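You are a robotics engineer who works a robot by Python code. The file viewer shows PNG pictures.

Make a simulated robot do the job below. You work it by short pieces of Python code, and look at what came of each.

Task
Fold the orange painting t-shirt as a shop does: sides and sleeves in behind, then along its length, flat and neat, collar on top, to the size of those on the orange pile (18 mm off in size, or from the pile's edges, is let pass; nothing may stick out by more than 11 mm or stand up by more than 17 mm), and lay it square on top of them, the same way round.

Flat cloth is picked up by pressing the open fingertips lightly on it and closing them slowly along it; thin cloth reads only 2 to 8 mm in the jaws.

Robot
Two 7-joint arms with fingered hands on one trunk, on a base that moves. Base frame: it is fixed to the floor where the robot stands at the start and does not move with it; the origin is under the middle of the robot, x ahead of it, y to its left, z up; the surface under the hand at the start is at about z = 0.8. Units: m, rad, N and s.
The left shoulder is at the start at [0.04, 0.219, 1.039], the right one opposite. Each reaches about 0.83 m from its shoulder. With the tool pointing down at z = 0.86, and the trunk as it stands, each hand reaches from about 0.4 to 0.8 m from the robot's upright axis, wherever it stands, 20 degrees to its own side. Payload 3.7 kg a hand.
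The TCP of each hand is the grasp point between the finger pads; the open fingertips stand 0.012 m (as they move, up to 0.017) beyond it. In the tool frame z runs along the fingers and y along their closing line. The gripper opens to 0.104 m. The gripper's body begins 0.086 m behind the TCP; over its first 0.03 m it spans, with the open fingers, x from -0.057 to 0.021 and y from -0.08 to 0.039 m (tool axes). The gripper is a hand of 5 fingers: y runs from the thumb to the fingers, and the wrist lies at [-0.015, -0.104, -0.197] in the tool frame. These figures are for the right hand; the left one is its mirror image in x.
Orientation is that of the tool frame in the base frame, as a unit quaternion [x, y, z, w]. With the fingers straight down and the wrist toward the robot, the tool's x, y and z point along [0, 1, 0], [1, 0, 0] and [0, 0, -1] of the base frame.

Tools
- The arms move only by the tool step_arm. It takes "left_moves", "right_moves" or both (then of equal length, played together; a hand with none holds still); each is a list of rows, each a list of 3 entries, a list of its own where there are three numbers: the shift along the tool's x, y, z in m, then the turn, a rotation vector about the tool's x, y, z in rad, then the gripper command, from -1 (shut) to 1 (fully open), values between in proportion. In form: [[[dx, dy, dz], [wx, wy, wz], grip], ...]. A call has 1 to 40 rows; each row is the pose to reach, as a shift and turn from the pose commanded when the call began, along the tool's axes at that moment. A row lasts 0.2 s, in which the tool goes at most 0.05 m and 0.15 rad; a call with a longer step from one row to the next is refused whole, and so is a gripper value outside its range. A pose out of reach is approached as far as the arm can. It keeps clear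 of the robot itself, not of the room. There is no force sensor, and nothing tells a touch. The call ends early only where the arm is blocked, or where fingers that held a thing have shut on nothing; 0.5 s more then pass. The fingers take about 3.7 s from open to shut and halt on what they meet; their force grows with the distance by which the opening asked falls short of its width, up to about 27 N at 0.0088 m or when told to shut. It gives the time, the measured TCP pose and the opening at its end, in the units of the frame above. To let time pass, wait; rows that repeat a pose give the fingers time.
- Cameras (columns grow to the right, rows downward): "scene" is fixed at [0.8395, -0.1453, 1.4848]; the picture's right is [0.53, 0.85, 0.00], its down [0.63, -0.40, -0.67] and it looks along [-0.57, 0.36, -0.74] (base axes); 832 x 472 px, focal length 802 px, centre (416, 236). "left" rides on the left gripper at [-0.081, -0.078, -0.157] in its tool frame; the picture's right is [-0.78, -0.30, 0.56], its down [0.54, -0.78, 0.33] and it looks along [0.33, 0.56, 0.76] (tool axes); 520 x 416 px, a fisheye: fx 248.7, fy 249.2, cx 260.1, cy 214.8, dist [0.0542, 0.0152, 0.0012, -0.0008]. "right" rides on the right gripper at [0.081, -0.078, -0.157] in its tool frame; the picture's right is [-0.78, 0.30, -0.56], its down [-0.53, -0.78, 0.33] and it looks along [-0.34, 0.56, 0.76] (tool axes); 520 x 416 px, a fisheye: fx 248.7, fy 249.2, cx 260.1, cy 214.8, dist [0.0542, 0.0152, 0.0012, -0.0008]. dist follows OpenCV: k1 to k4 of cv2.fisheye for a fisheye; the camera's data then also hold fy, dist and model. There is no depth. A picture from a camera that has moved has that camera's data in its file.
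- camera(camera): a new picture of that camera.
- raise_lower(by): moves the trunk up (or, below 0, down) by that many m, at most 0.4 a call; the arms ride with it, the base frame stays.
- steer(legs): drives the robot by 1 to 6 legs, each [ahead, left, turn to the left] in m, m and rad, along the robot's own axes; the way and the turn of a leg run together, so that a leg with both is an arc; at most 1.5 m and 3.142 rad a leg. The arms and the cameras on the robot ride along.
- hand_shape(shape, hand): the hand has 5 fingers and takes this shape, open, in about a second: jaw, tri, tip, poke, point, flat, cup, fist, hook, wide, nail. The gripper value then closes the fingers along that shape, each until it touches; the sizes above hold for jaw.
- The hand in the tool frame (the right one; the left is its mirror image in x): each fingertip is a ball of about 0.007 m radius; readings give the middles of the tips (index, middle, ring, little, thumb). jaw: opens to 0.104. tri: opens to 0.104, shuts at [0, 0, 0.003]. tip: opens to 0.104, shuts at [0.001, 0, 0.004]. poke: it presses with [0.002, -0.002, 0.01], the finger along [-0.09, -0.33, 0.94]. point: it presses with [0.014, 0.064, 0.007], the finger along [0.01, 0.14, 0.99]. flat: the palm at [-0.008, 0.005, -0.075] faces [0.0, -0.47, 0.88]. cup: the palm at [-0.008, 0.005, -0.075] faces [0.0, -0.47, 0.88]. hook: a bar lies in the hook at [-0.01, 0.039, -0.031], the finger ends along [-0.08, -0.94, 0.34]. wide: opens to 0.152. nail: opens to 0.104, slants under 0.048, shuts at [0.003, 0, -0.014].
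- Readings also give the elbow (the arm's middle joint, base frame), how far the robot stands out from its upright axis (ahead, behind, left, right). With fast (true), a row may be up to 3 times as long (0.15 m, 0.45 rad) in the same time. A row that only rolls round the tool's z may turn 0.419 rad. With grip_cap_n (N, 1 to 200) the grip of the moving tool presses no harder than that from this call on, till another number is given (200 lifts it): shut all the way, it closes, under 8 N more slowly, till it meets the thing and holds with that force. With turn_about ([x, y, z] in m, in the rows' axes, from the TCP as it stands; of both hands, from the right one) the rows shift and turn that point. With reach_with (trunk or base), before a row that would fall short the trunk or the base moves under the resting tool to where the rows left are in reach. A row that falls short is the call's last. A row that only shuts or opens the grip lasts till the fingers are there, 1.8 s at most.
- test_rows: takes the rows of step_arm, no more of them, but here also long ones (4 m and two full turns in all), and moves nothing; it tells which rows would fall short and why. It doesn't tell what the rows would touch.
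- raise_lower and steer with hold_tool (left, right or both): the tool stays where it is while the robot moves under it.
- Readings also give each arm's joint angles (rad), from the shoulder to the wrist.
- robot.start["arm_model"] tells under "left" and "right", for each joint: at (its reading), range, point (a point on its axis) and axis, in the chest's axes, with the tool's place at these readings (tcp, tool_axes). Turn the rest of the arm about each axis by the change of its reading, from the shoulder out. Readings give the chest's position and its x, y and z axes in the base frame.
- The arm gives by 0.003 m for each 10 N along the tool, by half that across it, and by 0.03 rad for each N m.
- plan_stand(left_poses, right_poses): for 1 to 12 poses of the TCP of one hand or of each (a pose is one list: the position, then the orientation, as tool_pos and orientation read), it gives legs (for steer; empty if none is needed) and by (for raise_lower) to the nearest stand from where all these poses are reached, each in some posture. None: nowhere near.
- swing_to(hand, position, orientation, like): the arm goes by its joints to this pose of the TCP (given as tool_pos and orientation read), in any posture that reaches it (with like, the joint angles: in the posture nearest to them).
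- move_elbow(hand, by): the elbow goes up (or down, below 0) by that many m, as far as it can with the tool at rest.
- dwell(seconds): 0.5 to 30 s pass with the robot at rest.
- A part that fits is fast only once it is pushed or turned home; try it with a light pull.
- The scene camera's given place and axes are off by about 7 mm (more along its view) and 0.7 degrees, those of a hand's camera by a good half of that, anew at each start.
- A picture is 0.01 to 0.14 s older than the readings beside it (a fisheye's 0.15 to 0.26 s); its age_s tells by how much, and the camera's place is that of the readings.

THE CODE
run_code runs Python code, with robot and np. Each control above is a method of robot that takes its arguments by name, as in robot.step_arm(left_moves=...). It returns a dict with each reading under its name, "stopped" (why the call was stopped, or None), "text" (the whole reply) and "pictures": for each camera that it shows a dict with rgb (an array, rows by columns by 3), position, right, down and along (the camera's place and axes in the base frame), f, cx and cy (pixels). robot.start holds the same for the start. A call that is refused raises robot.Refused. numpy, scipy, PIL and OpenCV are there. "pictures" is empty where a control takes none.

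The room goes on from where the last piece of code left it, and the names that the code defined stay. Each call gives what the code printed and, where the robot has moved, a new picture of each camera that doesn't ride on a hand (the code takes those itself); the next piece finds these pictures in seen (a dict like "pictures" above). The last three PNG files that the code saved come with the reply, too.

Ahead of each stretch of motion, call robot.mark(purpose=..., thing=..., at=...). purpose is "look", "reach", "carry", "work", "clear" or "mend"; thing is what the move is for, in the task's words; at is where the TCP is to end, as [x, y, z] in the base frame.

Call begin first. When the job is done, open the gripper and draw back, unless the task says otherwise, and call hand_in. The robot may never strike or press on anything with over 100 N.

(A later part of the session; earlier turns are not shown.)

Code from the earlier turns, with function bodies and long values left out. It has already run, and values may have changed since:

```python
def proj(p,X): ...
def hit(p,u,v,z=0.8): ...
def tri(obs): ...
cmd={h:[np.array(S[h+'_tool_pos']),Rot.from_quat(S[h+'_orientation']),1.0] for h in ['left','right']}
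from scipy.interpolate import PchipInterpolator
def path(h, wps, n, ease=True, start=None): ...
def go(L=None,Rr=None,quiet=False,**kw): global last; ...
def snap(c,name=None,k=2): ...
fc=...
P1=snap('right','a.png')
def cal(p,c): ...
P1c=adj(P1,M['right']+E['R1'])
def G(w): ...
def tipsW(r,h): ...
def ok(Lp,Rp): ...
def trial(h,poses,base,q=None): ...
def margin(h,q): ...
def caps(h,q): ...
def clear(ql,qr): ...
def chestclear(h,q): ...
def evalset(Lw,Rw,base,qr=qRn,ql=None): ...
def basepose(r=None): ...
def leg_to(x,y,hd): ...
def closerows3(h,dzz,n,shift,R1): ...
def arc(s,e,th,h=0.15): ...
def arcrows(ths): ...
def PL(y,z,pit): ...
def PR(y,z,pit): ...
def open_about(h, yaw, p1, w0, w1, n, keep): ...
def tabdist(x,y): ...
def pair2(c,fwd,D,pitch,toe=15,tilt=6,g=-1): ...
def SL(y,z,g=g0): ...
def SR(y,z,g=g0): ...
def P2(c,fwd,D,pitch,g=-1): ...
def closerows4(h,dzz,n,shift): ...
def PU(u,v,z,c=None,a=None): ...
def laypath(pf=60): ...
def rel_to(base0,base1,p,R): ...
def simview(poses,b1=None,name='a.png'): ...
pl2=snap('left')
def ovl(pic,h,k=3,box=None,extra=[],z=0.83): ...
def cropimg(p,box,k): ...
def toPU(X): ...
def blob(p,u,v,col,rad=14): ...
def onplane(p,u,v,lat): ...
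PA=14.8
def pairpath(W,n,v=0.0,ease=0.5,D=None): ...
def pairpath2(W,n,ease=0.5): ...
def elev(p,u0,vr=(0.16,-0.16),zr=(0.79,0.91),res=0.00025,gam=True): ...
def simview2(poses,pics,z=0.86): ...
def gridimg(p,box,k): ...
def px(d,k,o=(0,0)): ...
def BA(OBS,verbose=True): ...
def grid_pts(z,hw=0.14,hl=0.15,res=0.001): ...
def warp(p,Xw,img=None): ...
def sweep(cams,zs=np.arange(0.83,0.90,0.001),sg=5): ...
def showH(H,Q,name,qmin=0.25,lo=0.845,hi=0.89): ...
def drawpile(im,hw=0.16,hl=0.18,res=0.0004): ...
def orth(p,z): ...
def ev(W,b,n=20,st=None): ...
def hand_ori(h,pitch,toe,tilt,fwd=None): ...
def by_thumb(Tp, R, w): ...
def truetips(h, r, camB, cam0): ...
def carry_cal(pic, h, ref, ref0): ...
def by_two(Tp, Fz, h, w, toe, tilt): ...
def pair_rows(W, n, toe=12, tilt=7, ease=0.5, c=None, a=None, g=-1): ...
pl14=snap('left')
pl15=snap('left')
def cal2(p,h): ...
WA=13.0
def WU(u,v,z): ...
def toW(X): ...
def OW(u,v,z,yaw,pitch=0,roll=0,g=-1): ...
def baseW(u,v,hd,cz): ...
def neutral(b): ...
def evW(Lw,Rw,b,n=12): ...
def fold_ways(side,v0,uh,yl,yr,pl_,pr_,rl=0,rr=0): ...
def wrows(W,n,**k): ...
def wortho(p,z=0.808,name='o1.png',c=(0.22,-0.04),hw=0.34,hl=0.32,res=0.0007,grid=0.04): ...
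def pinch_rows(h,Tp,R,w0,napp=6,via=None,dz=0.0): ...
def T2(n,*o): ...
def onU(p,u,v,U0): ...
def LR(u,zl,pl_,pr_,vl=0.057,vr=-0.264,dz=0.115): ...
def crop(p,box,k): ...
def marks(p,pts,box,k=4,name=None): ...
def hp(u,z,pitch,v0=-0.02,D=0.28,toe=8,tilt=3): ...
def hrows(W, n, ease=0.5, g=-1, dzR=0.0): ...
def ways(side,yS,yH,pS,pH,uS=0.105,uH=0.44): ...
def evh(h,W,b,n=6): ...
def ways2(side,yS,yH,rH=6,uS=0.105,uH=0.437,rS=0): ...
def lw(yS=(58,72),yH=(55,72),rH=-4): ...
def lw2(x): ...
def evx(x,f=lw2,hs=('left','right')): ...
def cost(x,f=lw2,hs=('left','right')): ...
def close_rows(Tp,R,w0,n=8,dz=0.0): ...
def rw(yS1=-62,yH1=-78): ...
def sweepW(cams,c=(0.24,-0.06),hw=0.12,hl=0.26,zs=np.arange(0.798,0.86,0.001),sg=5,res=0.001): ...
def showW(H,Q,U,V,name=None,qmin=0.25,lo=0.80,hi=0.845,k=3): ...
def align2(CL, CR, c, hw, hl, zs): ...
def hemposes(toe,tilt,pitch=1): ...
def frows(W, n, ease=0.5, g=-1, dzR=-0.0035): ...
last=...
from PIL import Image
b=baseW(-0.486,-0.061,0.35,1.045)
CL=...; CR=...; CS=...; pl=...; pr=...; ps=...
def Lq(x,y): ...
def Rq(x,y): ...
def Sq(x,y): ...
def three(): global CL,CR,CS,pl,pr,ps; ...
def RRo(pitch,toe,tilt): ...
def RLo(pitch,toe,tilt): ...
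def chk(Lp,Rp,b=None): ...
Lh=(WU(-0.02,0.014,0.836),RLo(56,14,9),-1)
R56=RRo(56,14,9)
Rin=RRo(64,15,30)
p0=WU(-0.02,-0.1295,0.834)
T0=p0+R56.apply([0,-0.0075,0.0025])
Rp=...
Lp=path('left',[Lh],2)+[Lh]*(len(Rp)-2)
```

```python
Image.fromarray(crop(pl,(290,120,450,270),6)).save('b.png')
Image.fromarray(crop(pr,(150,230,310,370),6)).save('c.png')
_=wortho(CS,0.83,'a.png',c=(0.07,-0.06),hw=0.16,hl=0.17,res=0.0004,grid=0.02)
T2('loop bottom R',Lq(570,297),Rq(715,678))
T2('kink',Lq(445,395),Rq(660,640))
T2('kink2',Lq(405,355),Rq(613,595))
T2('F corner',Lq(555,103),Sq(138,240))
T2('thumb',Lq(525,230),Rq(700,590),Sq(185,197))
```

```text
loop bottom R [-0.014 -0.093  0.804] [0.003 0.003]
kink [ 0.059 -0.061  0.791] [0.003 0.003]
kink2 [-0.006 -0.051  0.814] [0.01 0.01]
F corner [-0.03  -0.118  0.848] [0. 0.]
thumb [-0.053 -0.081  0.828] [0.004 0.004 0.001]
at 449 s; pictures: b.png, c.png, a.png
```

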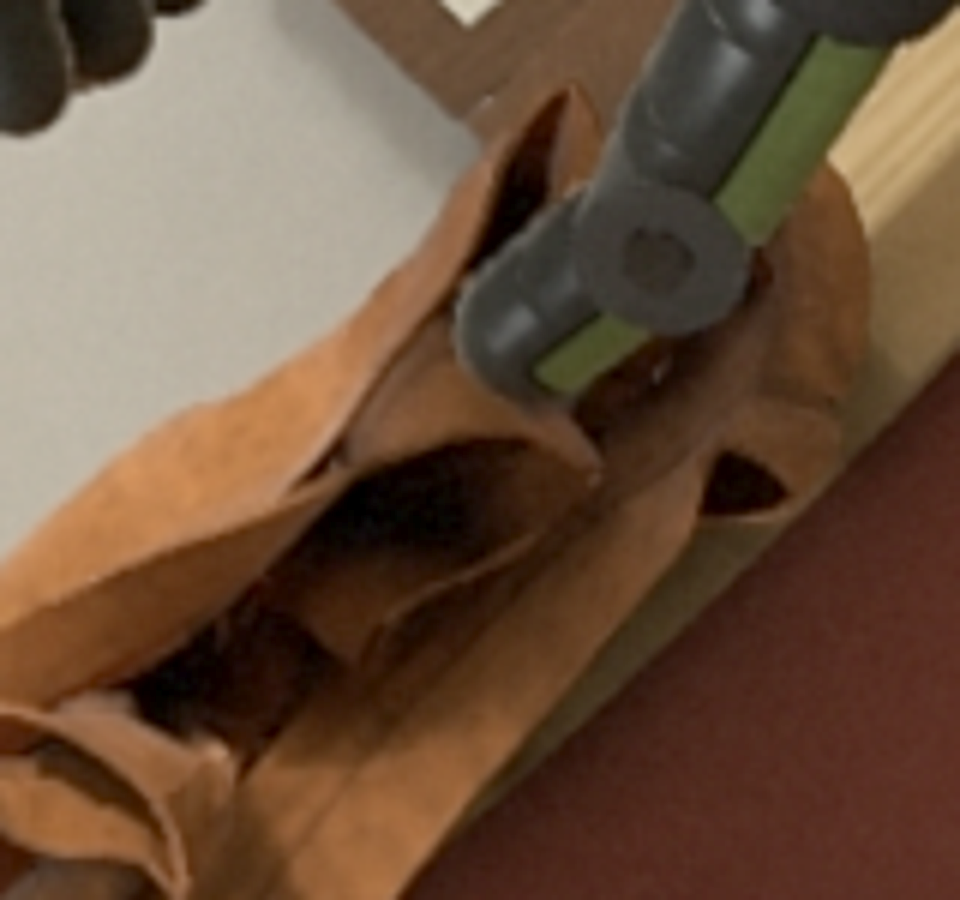

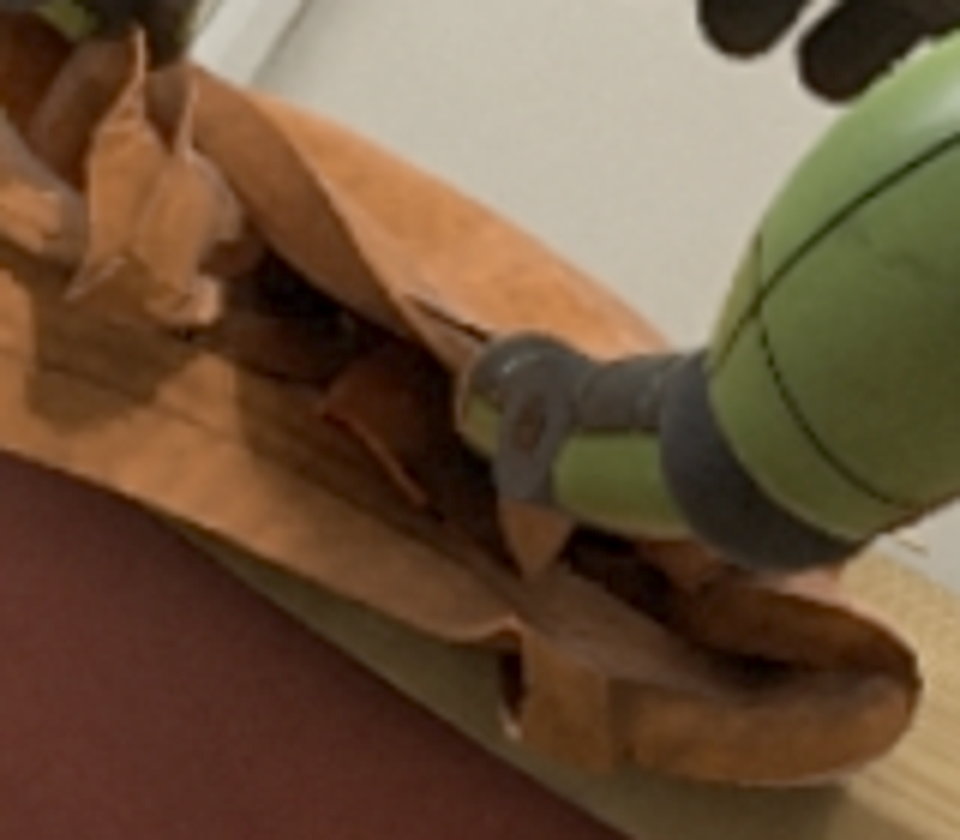

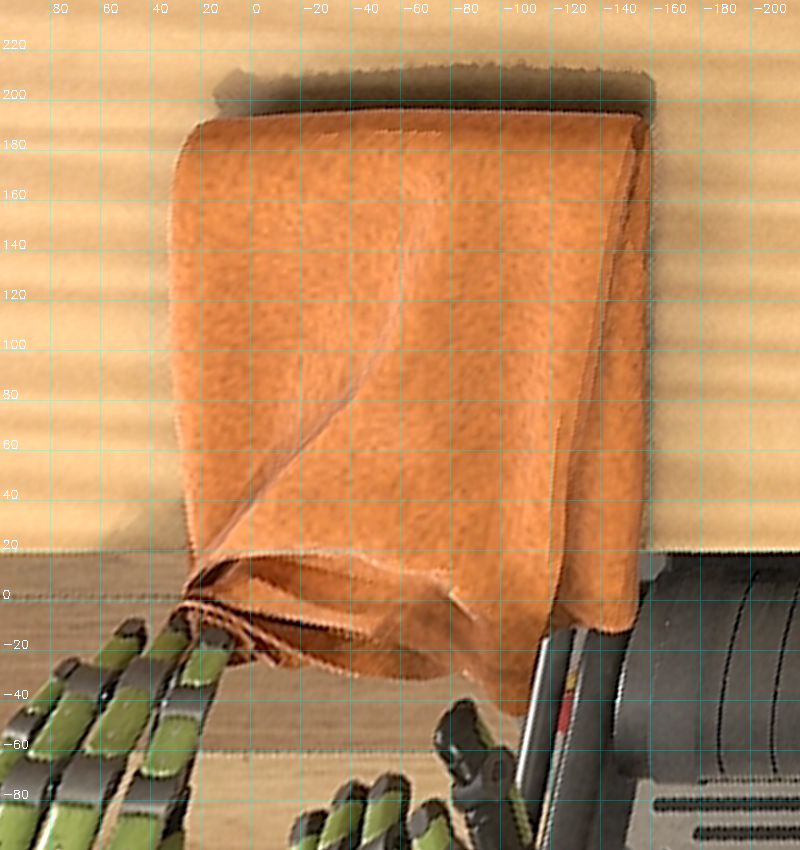

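```python
import os,glob
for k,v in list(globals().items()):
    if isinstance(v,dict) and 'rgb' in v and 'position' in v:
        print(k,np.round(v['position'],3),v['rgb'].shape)
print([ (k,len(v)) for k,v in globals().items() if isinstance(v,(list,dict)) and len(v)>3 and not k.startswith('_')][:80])
print(glob.glob('*.png'))
```

```text
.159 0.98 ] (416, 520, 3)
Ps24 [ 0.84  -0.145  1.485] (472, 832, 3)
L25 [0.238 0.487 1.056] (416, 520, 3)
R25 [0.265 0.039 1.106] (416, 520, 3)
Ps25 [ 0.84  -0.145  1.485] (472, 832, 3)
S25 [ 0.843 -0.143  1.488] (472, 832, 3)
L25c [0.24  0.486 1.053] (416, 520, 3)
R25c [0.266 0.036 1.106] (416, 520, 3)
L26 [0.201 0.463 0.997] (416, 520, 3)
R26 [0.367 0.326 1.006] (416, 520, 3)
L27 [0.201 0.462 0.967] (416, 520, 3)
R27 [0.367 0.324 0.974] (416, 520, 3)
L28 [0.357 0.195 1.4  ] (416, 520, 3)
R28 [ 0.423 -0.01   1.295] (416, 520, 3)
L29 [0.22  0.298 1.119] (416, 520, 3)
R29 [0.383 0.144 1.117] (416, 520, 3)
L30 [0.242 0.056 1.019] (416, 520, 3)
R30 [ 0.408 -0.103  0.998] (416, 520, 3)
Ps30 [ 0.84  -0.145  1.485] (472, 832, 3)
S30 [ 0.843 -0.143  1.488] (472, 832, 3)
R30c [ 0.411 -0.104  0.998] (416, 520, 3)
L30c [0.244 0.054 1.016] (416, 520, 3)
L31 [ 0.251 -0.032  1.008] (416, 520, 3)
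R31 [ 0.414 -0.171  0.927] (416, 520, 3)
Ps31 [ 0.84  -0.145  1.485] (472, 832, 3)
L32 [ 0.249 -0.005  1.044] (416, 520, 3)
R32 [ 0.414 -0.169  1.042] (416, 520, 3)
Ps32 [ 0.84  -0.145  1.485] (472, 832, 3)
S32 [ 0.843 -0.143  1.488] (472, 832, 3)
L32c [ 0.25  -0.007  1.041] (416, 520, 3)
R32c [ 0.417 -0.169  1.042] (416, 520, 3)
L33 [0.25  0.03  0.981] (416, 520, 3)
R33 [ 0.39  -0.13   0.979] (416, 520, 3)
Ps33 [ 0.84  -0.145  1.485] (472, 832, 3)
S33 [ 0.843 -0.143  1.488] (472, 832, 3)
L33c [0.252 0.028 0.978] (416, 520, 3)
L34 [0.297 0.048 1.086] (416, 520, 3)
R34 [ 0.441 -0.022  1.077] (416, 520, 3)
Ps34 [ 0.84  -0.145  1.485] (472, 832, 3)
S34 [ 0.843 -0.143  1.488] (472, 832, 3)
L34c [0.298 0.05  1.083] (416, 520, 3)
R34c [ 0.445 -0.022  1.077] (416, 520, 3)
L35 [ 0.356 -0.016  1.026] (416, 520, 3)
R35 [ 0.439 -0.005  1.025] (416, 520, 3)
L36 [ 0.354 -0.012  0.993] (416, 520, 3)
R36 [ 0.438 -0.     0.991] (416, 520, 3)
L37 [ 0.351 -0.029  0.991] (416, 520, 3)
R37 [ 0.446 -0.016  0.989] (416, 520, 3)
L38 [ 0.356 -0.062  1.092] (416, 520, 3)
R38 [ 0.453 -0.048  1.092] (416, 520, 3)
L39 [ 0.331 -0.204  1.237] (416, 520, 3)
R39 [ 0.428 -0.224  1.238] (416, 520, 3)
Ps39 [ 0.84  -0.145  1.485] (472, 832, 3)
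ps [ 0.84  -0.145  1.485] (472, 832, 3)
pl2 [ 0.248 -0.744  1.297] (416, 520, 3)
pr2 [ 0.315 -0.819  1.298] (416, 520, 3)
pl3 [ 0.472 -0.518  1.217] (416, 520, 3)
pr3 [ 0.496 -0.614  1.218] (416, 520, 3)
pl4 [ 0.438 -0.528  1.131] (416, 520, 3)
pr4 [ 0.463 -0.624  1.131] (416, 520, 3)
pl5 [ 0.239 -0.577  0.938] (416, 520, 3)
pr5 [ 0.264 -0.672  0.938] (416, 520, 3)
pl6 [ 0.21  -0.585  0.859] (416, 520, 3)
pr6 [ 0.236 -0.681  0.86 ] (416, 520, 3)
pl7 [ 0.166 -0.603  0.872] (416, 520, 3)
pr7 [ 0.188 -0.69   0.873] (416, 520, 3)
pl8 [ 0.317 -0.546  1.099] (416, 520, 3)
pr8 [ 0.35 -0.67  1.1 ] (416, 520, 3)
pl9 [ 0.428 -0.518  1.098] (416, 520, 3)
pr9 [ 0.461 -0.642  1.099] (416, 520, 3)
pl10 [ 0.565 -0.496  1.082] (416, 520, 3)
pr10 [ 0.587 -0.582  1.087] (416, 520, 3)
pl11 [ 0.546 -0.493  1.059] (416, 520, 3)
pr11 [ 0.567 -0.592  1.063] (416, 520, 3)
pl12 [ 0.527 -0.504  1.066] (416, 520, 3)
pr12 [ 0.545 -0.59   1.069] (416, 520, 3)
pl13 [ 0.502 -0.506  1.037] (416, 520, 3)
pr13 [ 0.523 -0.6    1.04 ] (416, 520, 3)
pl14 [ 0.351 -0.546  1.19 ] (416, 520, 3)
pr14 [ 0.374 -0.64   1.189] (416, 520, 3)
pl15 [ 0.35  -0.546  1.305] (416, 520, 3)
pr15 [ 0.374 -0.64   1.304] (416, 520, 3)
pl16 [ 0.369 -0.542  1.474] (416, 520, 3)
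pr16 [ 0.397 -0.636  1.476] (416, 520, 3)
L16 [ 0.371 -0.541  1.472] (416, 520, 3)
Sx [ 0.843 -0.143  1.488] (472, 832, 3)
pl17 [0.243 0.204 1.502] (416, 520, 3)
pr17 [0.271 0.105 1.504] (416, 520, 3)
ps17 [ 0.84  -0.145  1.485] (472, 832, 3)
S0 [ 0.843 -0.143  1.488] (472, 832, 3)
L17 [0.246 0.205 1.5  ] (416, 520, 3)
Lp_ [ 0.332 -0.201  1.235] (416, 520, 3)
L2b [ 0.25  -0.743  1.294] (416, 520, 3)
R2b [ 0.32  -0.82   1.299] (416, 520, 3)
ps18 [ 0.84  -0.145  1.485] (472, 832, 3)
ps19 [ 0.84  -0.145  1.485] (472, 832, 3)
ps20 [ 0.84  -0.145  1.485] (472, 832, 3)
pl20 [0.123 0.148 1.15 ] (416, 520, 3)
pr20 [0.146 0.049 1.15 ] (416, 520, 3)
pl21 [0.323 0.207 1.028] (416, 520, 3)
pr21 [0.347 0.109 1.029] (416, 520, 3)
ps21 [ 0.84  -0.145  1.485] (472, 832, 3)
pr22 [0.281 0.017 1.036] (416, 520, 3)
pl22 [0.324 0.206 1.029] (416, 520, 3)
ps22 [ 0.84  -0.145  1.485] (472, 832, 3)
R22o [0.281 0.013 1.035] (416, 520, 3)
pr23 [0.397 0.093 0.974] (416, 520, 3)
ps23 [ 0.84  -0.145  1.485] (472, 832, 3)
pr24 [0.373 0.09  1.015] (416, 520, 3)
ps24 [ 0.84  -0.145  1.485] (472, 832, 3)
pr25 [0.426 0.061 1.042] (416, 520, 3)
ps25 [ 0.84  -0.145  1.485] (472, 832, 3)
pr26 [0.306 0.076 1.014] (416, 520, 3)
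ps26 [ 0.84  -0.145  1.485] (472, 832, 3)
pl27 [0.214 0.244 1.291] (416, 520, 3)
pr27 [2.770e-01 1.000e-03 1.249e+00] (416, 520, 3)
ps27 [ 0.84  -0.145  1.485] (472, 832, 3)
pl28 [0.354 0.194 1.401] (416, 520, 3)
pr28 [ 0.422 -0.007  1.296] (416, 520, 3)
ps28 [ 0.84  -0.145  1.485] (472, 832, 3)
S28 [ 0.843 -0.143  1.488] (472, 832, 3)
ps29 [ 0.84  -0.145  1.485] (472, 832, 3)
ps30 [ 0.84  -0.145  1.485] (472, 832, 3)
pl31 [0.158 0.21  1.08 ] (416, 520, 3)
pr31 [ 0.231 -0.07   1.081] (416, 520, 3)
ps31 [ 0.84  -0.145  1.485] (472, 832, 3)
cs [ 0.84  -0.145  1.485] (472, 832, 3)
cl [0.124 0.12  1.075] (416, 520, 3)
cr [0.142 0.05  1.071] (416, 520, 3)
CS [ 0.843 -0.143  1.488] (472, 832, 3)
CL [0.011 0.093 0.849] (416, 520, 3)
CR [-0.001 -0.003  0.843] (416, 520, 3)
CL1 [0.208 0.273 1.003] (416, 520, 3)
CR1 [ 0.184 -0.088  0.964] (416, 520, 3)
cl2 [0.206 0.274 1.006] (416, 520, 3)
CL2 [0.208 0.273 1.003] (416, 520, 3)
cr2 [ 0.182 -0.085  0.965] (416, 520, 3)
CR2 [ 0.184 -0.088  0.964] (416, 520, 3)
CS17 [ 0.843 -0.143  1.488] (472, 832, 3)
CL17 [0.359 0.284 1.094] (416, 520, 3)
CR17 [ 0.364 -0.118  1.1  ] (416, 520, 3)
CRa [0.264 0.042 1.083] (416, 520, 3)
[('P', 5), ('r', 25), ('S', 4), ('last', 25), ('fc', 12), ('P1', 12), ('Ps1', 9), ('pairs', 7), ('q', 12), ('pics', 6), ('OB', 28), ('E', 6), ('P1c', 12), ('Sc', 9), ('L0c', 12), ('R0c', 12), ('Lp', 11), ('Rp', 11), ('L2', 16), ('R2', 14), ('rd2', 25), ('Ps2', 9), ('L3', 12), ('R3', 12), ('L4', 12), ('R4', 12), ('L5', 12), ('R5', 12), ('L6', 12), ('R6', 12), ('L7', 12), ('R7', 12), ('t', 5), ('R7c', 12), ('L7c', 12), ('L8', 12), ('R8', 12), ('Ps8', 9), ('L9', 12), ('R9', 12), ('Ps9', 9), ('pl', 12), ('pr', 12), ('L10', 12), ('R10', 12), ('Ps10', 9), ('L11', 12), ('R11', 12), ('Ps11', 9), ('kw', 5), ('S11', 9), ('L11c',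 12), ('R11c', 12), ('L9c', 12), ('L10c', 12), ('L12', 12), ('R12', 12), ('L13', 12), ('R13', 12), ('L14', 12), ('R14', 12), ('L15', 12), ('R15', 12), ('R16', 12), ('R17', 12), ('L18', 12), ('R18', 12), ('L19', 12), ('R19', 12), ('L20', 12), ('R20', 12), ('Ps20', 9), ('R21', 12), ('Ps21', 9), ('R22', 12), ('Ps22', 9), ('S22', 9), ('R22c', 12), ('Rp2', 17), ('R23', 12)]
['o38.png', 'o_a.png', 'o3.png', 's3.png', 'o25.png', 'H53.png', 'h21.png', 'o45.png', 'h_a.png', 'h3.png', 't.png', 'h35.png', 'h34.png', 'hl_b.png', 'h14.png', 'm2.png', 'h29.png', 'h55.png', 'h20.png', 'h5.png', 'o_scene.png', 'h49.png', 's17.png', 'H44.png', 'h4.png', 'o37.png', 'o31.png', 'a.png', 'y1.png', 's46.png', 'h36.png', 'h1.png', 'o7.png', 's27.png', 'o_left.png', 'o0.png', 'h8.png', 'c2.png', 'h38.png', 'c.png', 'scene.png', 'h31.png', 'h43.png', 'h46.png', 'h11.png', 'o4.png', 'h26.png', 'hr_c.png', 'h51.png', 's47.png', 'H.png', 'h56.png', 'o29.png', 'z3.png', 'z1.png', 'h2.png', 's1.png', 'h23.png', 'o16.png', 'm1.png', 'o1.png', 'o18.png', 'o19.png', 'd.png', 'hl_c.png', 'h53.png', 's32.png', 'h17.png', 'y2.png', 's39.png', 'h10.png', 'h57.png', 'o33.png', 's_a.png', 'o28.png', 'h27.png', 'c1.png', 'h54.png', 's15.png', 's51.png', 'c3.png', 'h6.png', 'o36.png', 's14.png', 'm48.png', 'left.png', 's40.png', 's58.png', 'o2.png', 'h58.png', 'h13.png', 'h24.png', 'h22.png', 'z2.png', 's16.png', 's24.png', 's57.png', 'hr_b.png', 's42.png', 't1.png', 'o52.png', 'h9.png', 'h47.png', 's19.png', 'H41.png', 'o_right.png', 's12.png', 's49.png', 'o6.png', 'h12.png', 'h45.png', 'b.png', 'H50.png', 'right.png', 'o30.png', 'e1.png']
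at 449 s; pictures: none, as the robot has not moved
```

```python
for k,v in list(globals().items()):
    if isinstance(v,dict) and 'rgb' in v and 'position' in v and v['position'][1]<-0.25:
        print(k,np.round(toPU(v['position']),3),end='; ')
print()
def pcrop(p,k=5,m=0.16):
    Q=np.array([proj(p,PU(u,v,0.835)) for u in (-m,m) for v in (-0.13,0.13)]).reshape(-1,2)
    x0,y0=np.maximum(Q.min(0),0).astype(int); x1,y1=np.minimum(Q.max(0),[520,416]).astype(int)
    k=max(1,int(900/max(x1-x0,y1-y0)))
    return crop(p,(x0,y0,x1,y1),k)
Image.fromarray(pcrop(pl14)).save('a.png'); Image.fromarray(pcrop(pl15)).save('b.png'); Image.fromarray(pcrop(pl2)).save('c.png')
```

```text
fc [-0.077  0.241  1.197]; P1 [-0.076  0.168  1.178]; P1c [-0.082  0.169  1.176]; L3 [-0.022  0.052  1.215]; R3 [-0.025 -0.052  1.218]; L4 [-0.057  0.05   1.13 ]; R4 [-0.06  -0.052  1.13 ]; L5 [-0.261  0.054  0.938]; R5 [-0.264 -0.049  0.938]; L7 [-0.339  0.048  0.873]; R7 [-0.342 -0.046  0.873]; L8 [-0.178  0.064  1.097]; R8 [-0.18  -0.068  1.1  ]; L10 [0.073 0.049 1.079]; R10 [ 0.07  -0.043  1.086]; L11 [0.054 0.057 1.055]; R11 [ 0.05  -0.05   1.063]; L12 [0.033 0.052 1.062]; R12 [ 0.029 -0.043  1.07 ]; L14 [-0.147  0.056  1.186]; R14 [-0.15  -0.049  1.188]; R16 [-0.125 -0.048  1.477]; pl2 [-0.298 -0.11   1.297]; pr2 [-0.253 -0.199  1.298]; pl3 [-0.025  0.052  1.217]; pr3 [-0.026 -0.048  1.218]; pl4 [-0.06   0.05   1.131]; pr4 [-0.06  -0.049  1.131]; pl5 [-0.265  0.054  0.938]; pr5 [-0.265 -0.045  0.938]; pl6 [-0.295  0.053  0.859]; pr6 [-0.295 -0.046  0.86 ]; pl7 [-0.342  0.048  0.872]; pr7 [-0.343 -0.042  0.873]; pl8 [-0.181  0.064  1.099]; pr8 [-0.181 -0.064  1.1  ]; pl9 [-0.067  0.062  1.098]; pr9 [-0.067 -0.066  1.099]; pl10 [0.071 0.049 1.082]; pr10 [ 0.07  -0.039  1.087]; pl11 [0.054 0.056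 1.059]; pr11 [ 0.048 -0.044  1.063]; pl12 [0.032 0.051 1.066]; pr12 [ 0.028 -0.037  1.069]; pl13 [0.008 0.056 1.037]; pr13 [ 0.004 -0.041  1.04 ]; pl14 [-0.149  0.056  1.19 ]; pr14 [-0.151 -0.041  1.189]; pl15 [-0.149  0.056  1.305]; pr15 [-0.151 -0.041  1.304]; pl16 [-0.13   0.055  1.474]; pr16 [-0.127 -0.043  1.476]; L16 [-0.128  0.055  1.472]; L2b [-0.297 -0.109  1.294]; R2b [-0.248 -0.202  1.299]; 
at 449 s; pictures: a.png, b.png, c.png
```

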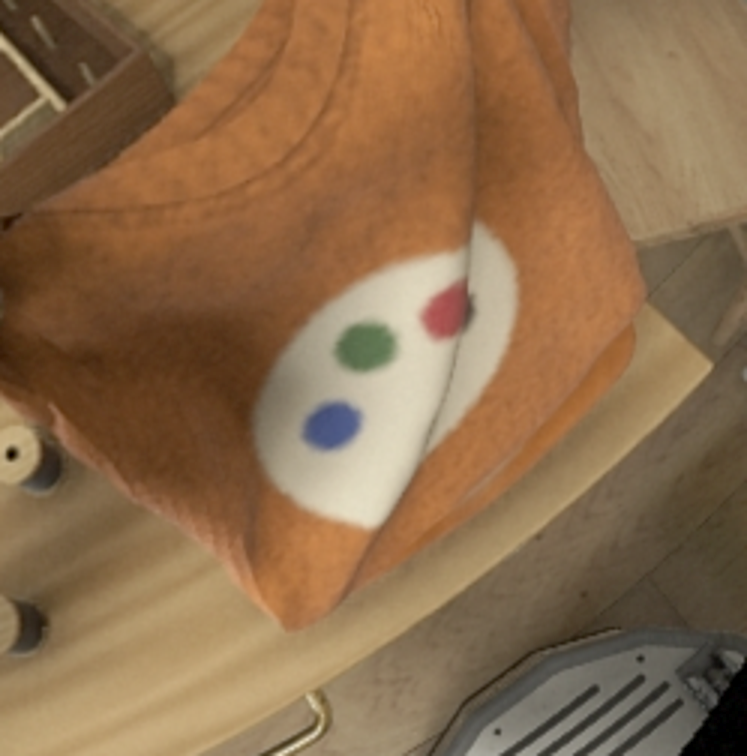

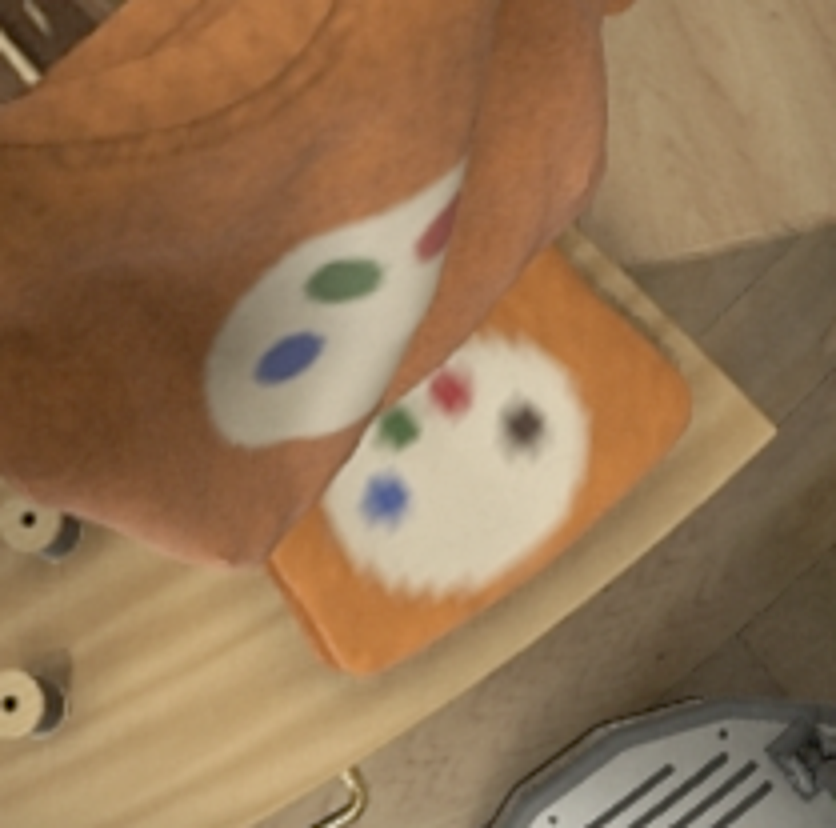

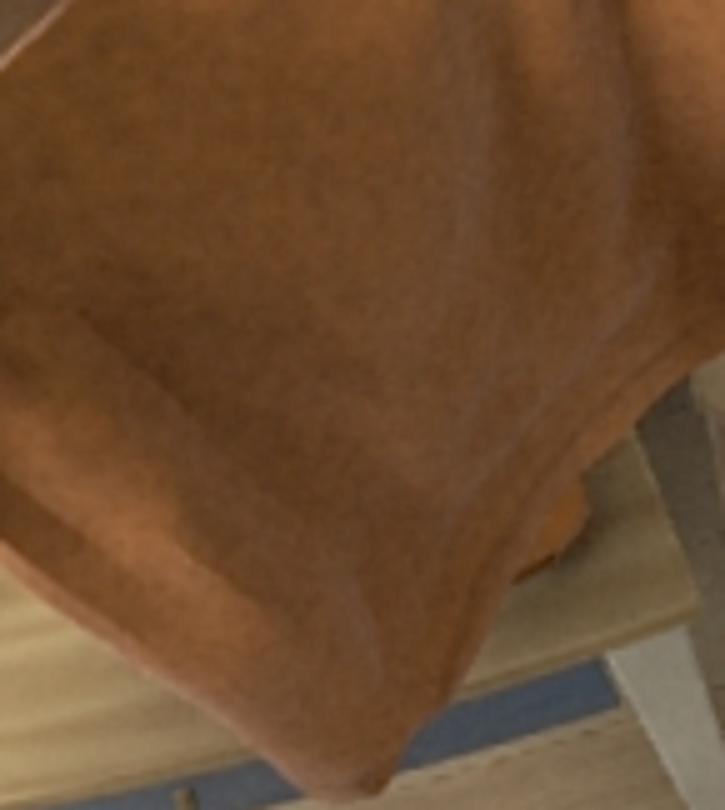

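```python
Image.fromarray(pcrop(P1)).save('a.png'); Image.fromarray(pcrop(fc)).save('b.png'); Image.fromarray(orth(P1c,0.838)).save('c.png')
```

```text
at 449 s; pictures: a.png, b.png, c.png
```

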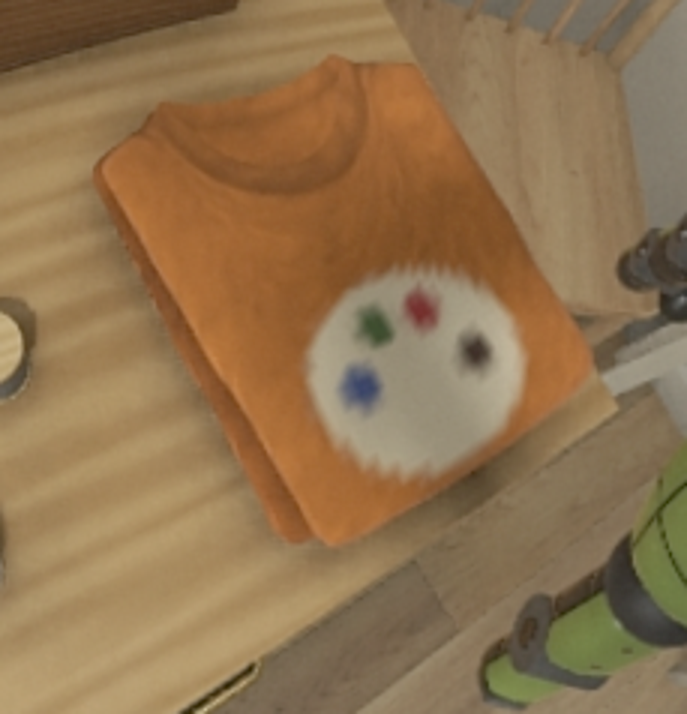

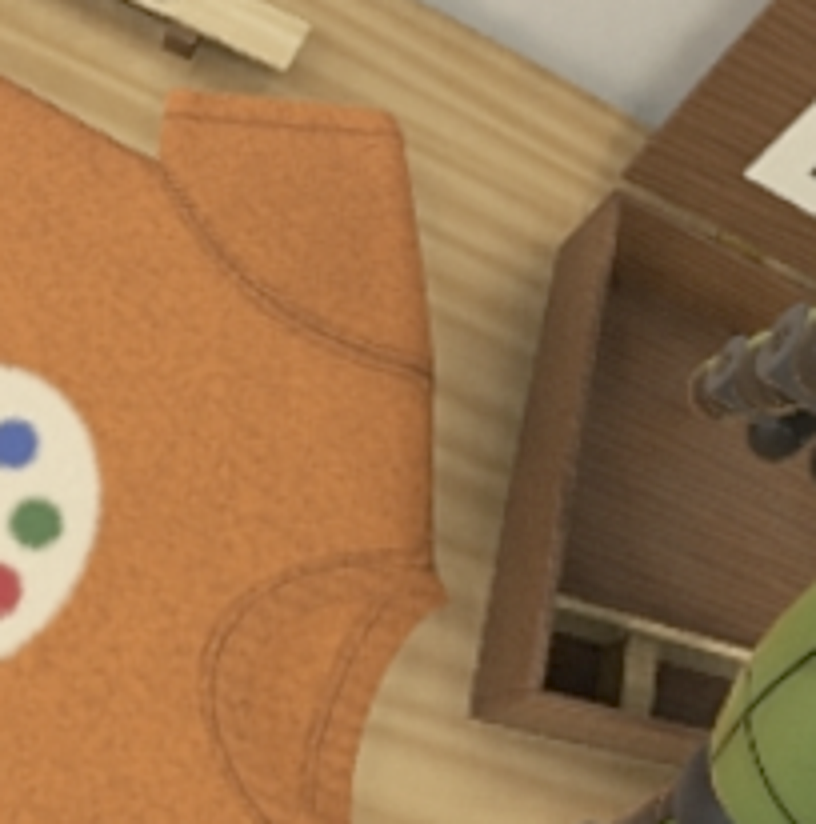

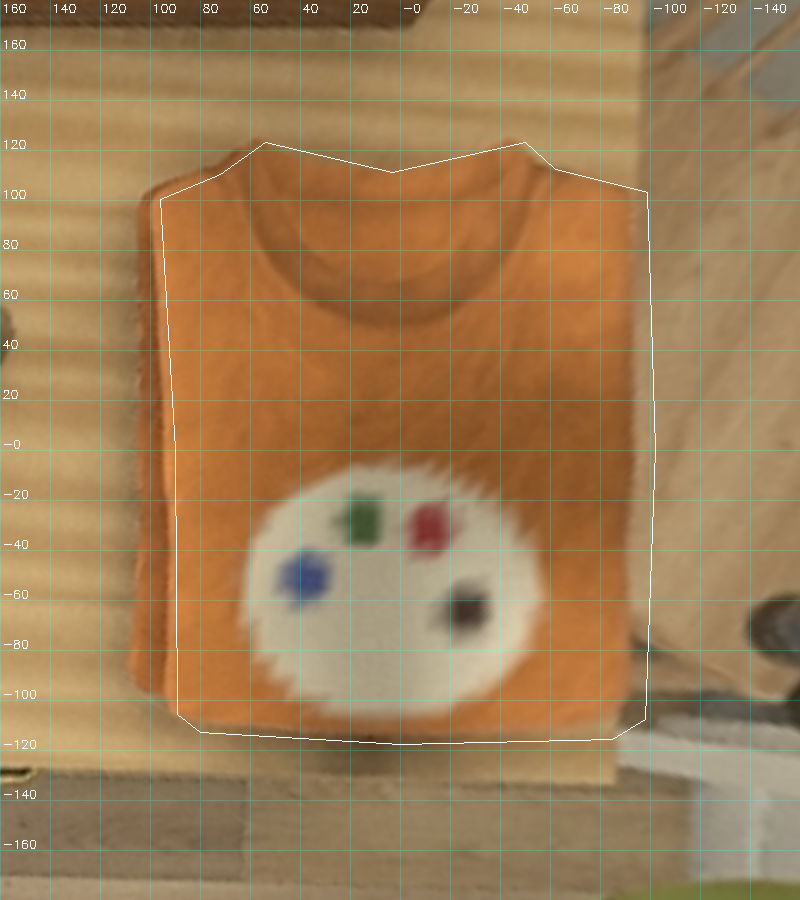

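```python
def L6(x,y): return (CL,290+x/6-0.5,120+y/6-0.5)
def R6(x,y): return (CR,150+x/6-0.5,230+y/6-0.5)
def curve3(name,A,B):
    # A: list of obs in one camera; B: polyline of obs in another
    cam=B[0][0]; Q=np.array([o[1:] for o in B]); t=np.linspace(0,len(Q)-1,120)
    Qd=np.c_[np.interp(t,np.arange(len(Q)),Q[:,0]),np.interp(t,np.arange(len(Q)),Q[:,1])]
    for a in A:
        best=min(((np.max(tri((a,(cam,x,y)))[1]),i) for i,(x,y) in enumerate(Qd)))
        X,e=tri((a,(cam,*Qd[best[1]]))); print(name,toW(X).round(3),round(best[0],4),best[1])
Image.fromarray(crop(ps,(225,150,385,260),6)).save('a.png')
curve3('B edge',[L6(0,630),L6(170,555),L6(340,490),L6(440,447),L6(520,440)],[Sq(225,228),Sq(240,208),Sq(290,182),Sq(345,160),Sq(420,135),Sq(470,128)])
curve3('F edge',[L6(330,450),L6(420,320),L6(490,170)],[Sq(138,240),Sq(190,232),Sq(230,225),Sq(310,203),Sq(400,170),Sq(470,145)])
T2('Bp kink',L6(360,660),R6(325,410))
T2('shoulderR',R6(915,690),Sq(105,345))
T2('shoulderR',L6(850,190),Sq(105,345))
T2('collarR',L6(790,500),R6(515,735))
Image.fromarray(marks(CL,[WU(-0.02,-0.066,0.813),WU(-0.005,-0.066,0.828),WU(0.015,-0.07,0.828),WU(0.012,-0.125,0.83)],(290,120,450,270),6)).save('b.png')
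Image.fromarray(marks(CR,[WU(-0.02,-0.066,0.813),WU(-0.005,-0.066,0.828),WU(0.015,-0.07,0.828),WU(0.012,-0.125,0.83)],(150,230,310,370),6)).save('c.png')
```

```text
B edge [-0.008 -0.019  0.843] 0.0001 82
B edge [-0.021 -0.041  0.837] 0.0001 58
B edge [-0.031 -0.06   0.83 ] 0.0001 34
B edge [-0.034 -0.072  0.826] 0.0001 15
B edge [-0.036 -0.078  0.821] 0.0016 0
F edge [-0.018 -0.065  0.833] 0.0 60
F edge [-0.021 -0.085  0.838] 0.0 45
F edge [-0.023 -0.105  0.847] 0.0001 18
Bp kink [-0.009 -0.053  0.806] [0.002 0.002]
shoulderR [-0.023 -0.147  0.816] [0.001 0.001]
shoulderR [-0.026 -0.143  0.813] [0. 0.]
collarR [-0.033 -0.104  0.788] [0.003 0.003]
at 449 s; pictures: a.png, b.png, c.png
```

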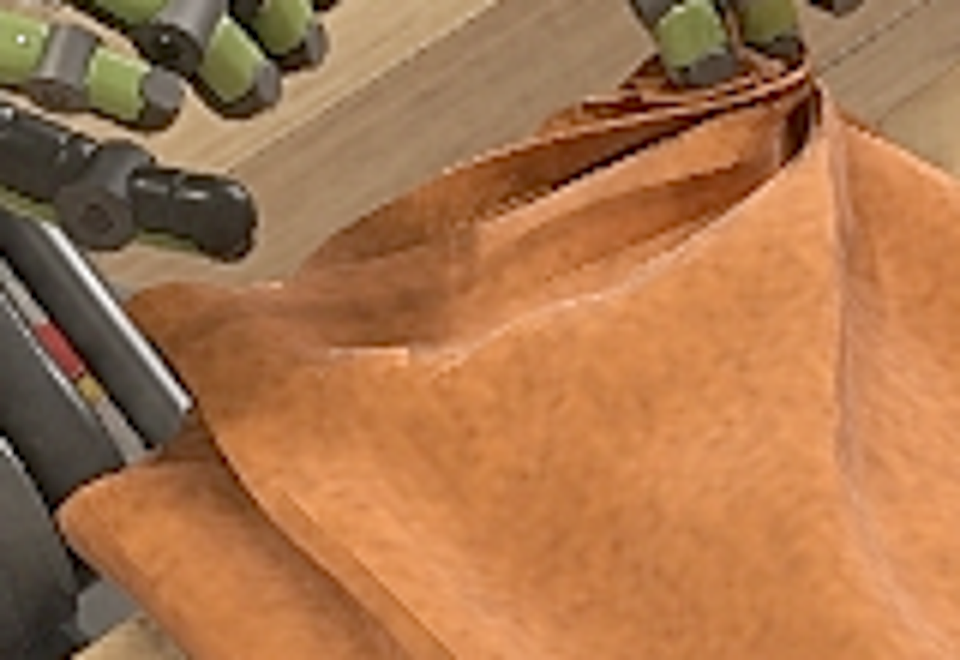

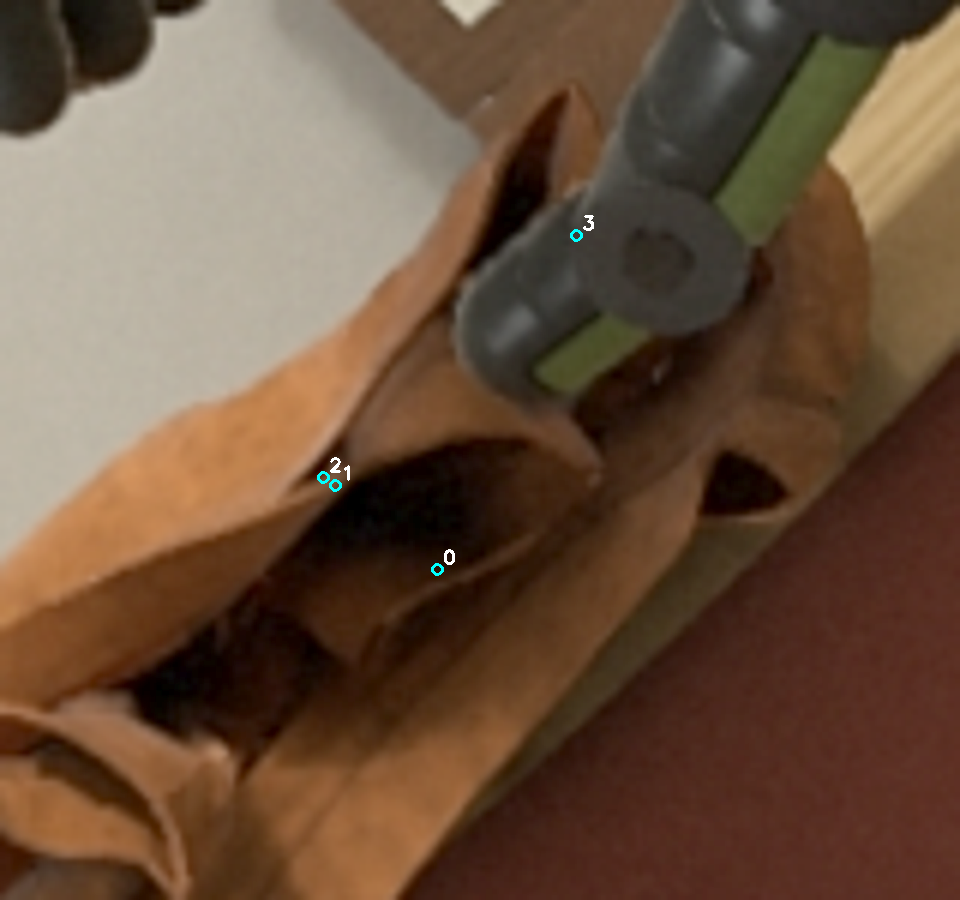

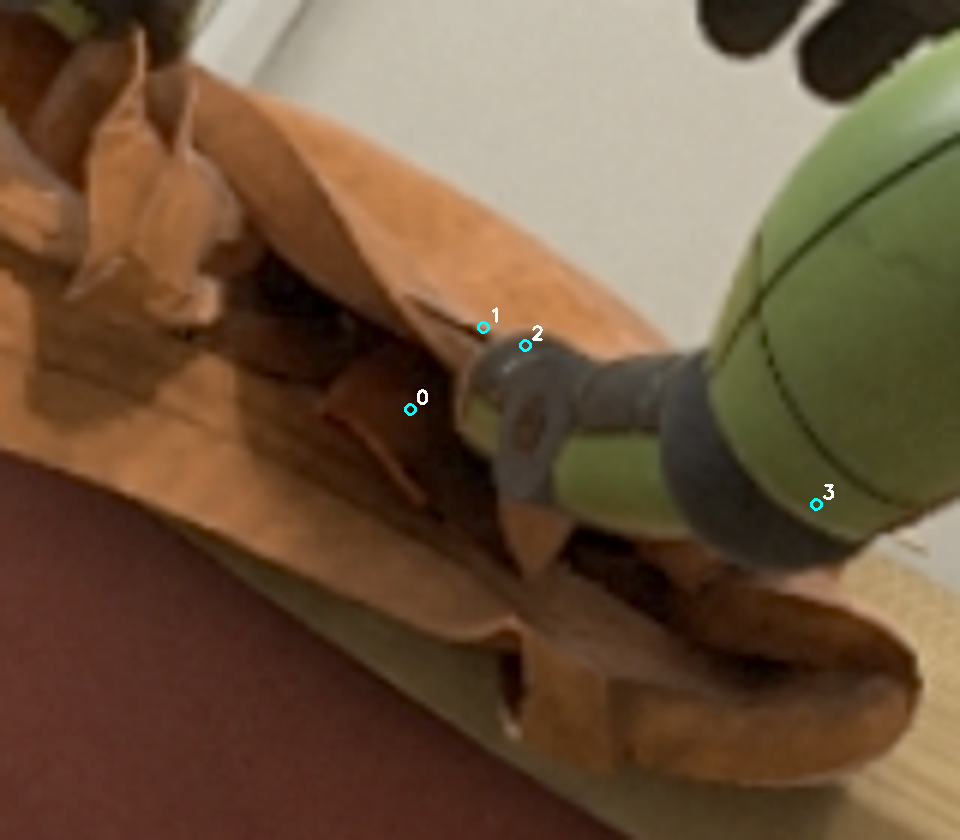

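```python
def by_fing(Fp,R,w): return (np.array(Fp)-R.apply([0,w/2+0.0075,0.004]),R,G(w))
bnow=basepose(last)
for toe,tilt in ((14,10),(8,18),(6,22),(10,15),(0,25),(12,18)):
    out=[]
    for dz in (0,-0.06):
        bb=(bnow[0],bnow[1],bnow[2],bnow[3]+dz)
        Lw=[by_thumb(WU(-0.078,0.012,0.745),RLo(68,toe,tilt),0.1),by_thumb(WU(-0.018,0.012,0.742),RLo(66,toe,tilt),0.1),by_fing(WU(-0.004,0.006,0.815),RLo(62,toe,tilt),0.004)]
        Rw=[by_thumb(WU(-0.078,-0.114,0.745),RRo(68,toe,tilt),0.1),by_thumb(WU(-0.018,-0.114,0.742),RRo(66,toe,tilt),0.1),by_fing(WU(-0.004,-0.107,0.815),RRo(62,toe,tilt),0.004)]
        out.append(np.round(evW(Lw,Rw,bb),3))
    # pile
    for td,cz in ((0.30,1.20),(0.34,1.15),(0.34,1.25)):
        p=PU(-0.144-td,0,0); bb=(p[0],p[1],PA,cz)
        PP=[pair2(PU(u,0,z),PA,0.113,pt,toe,tilt) for u,z,pt in ((-0.1,1.06,10),(0.0,0.98,-15),(0.08,0.865,-35))]
        out.append(np.round(evW([q[0] for q in PP],[q[1] for q in PP],bb),3))
    print(toe,tilt,*out)
```

```text
14 10 [ 0.     0.385 -0.02   0.055] [ 0.     0.21  -0.02   0.058] [ 0.054  0.042 -0.038  0.1  ] [ 0.     0.067 -0.     0.1  ] [ 0.017  0.077 -0.01   0.113]
8 18 [0.    0.399 0.026 0.063] [0.    0.221 0.026 0.066] [ 0.061  0.051 -0.007  0.105] [0.    0.032 0.028 0.098] [0.018 0.06  0.02  0.113]
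6 22 [0.    0.411 0.05  0.069] [0.    0.232 0.05  0.071] [0.064 0.046 0.016 0.109] [0.019 0.075 0.039 0.113] [0.019 0.055 0.04  0.114]
10 15 [0.    0.393 0.008 0.059] [0.    0.215 0.008 0.062] [ 0.059  0.056 -0.02   0.103] [0.    0.044 0.016 0.099] [0.018 0.065 0.007 0.113]
0 25 [0.    0.422 0.052 0.071] [0.    0.242 0.052 0.073] [0.065 0.043 0.016 0.107] [0.019 0.07  0.041 0.111] [0.019 0.05  0.042 0.112]
12 18 [0.    0.397 0.027 0.065] [0.    0.219 0.027 0.068] [0.062 0.053 0.01  0.109] [0.    0.032 0.04  0.101] [0.019 0.063 0.034 0.116]
at 449 s; pictures: none, as the robot has not moved
```

```python
TOE,TILT=8,17
def thumbpath(h,W,n,ease=0.5):
    # rows: u,v,z (thumb tip), pitch,toe,tilt,w
    W=np.array(W,float); d=np.maximum(np.linalg.norm(np.diff(W[:,:3],axis=0),axis=1),np.abs(np.diff(W[:,6]))*1.5)+1e-4
    s=np.r_[0,np.cumsum(d)]/d.sum(); t=np.arange(1,n+1)/n; t=(1-ease)*t+ease*t*t*(3-2*t)
    F=PchipInterpolator(s,W)(t); f=RLo if h=='left' else RRo
    return [by_thumb(WU(*x[:3]),f(*x[3:6]),x[6]) for x in F]
TL=toW(cmd['left'][0]+cmd['left'][1].apply([0,-0.0075,0.0025])); print(TL)
Lp=thumbpath('left',[[*TL,56,14,9,0.0],[*(TL+[-0.002,0,0]),57,13,10,0.022],[-0.058,0.015,0.826,62,10,14,0.05],[-0.082,0.014,0.79,66,TOE,TILT,0.08],[-0.08,0.013,0.752,68,TOE,TILT,0.102]],18,ease=0.1)
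Rp=thumbpath('right',[[-0.058,-0.085,0.829,64,15,30,0.05],[-0.072,-0.102,0.81,66,11,24,0.07],[-0.078,-0.114,0.752,68,TOE,TILT,0.102]],18)
print(chk(Lp,Rp))
robot.mark(purpose='reach',thing='orange t-shirt: collar end, all layers',at=[float(x) for x in 0.5*(Lp[-1][0]+Rp[-1][0])])
def three(bl=(160,60,520,400),br=(0,60,360,400),bs=(200,120,520,400)):
    global ps,pl,pr,CS,CL,CR
    ps=snap('scene'); pl=snap('left'); pr=snap('right')
    CS=cal(ps,'scene'); CL=cal(pl,'left'); CR=cal(pr,'right')
    Image.fromarray(crop(ps,bs,3)).save('a.png')
    Image.fromarray(crop(pl,bl,3)).save('b.png')
    Image.fromarray(crop(pr,br,3)).save('c.png')
if ok(Lp,Rp):
    r=go(Lp,Rp); three()
    for h in ('left','right'): print(h,np.round([toW(x) for x in tipsW(r,h)],4).tolist())
```

```text
[-0.02178698  0.01540099  0.82842742]
[0.    0.19  0.267 0.022 0.06 ]
left [0.1443 0.1508 0.8069] err [ 0.0005  0.0007 -0.0006] [ 0.003 -0.    -0.002] w 0.097 elbow [-0.1558, 0.4561, 0.871]
right [0.1719 0.0414 0.807 ] err [ 0.0008  0.0009 -0.0005] [-0.001  0.002  0.004] w 0.1007 elbow [0.096, -0.329, 0.912]
t 453.0 stopped None chest [-0.2553, -0.0077, 1.0454]
left [[-0.0416, -0.007, 0.8598], [-0.0365, 0.008, 0.859], [-0.0332, 0.0246, 0.8609], [-0.0456, 0.0448, 0.8629], [-0.0795, 0.0137, 0.7523]]
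right [[-0.0403, -0.0924, 0.8586], [-0.0343, -0.1078, 0.8599], [-0.0313, -0.1247, 0.8616], [-0.0432, -0.1444, 0.8656], [-0.0776, -0.1133, 0.7514]]
at 453 s; pictures: scene, a.png, b.png, c.png
```

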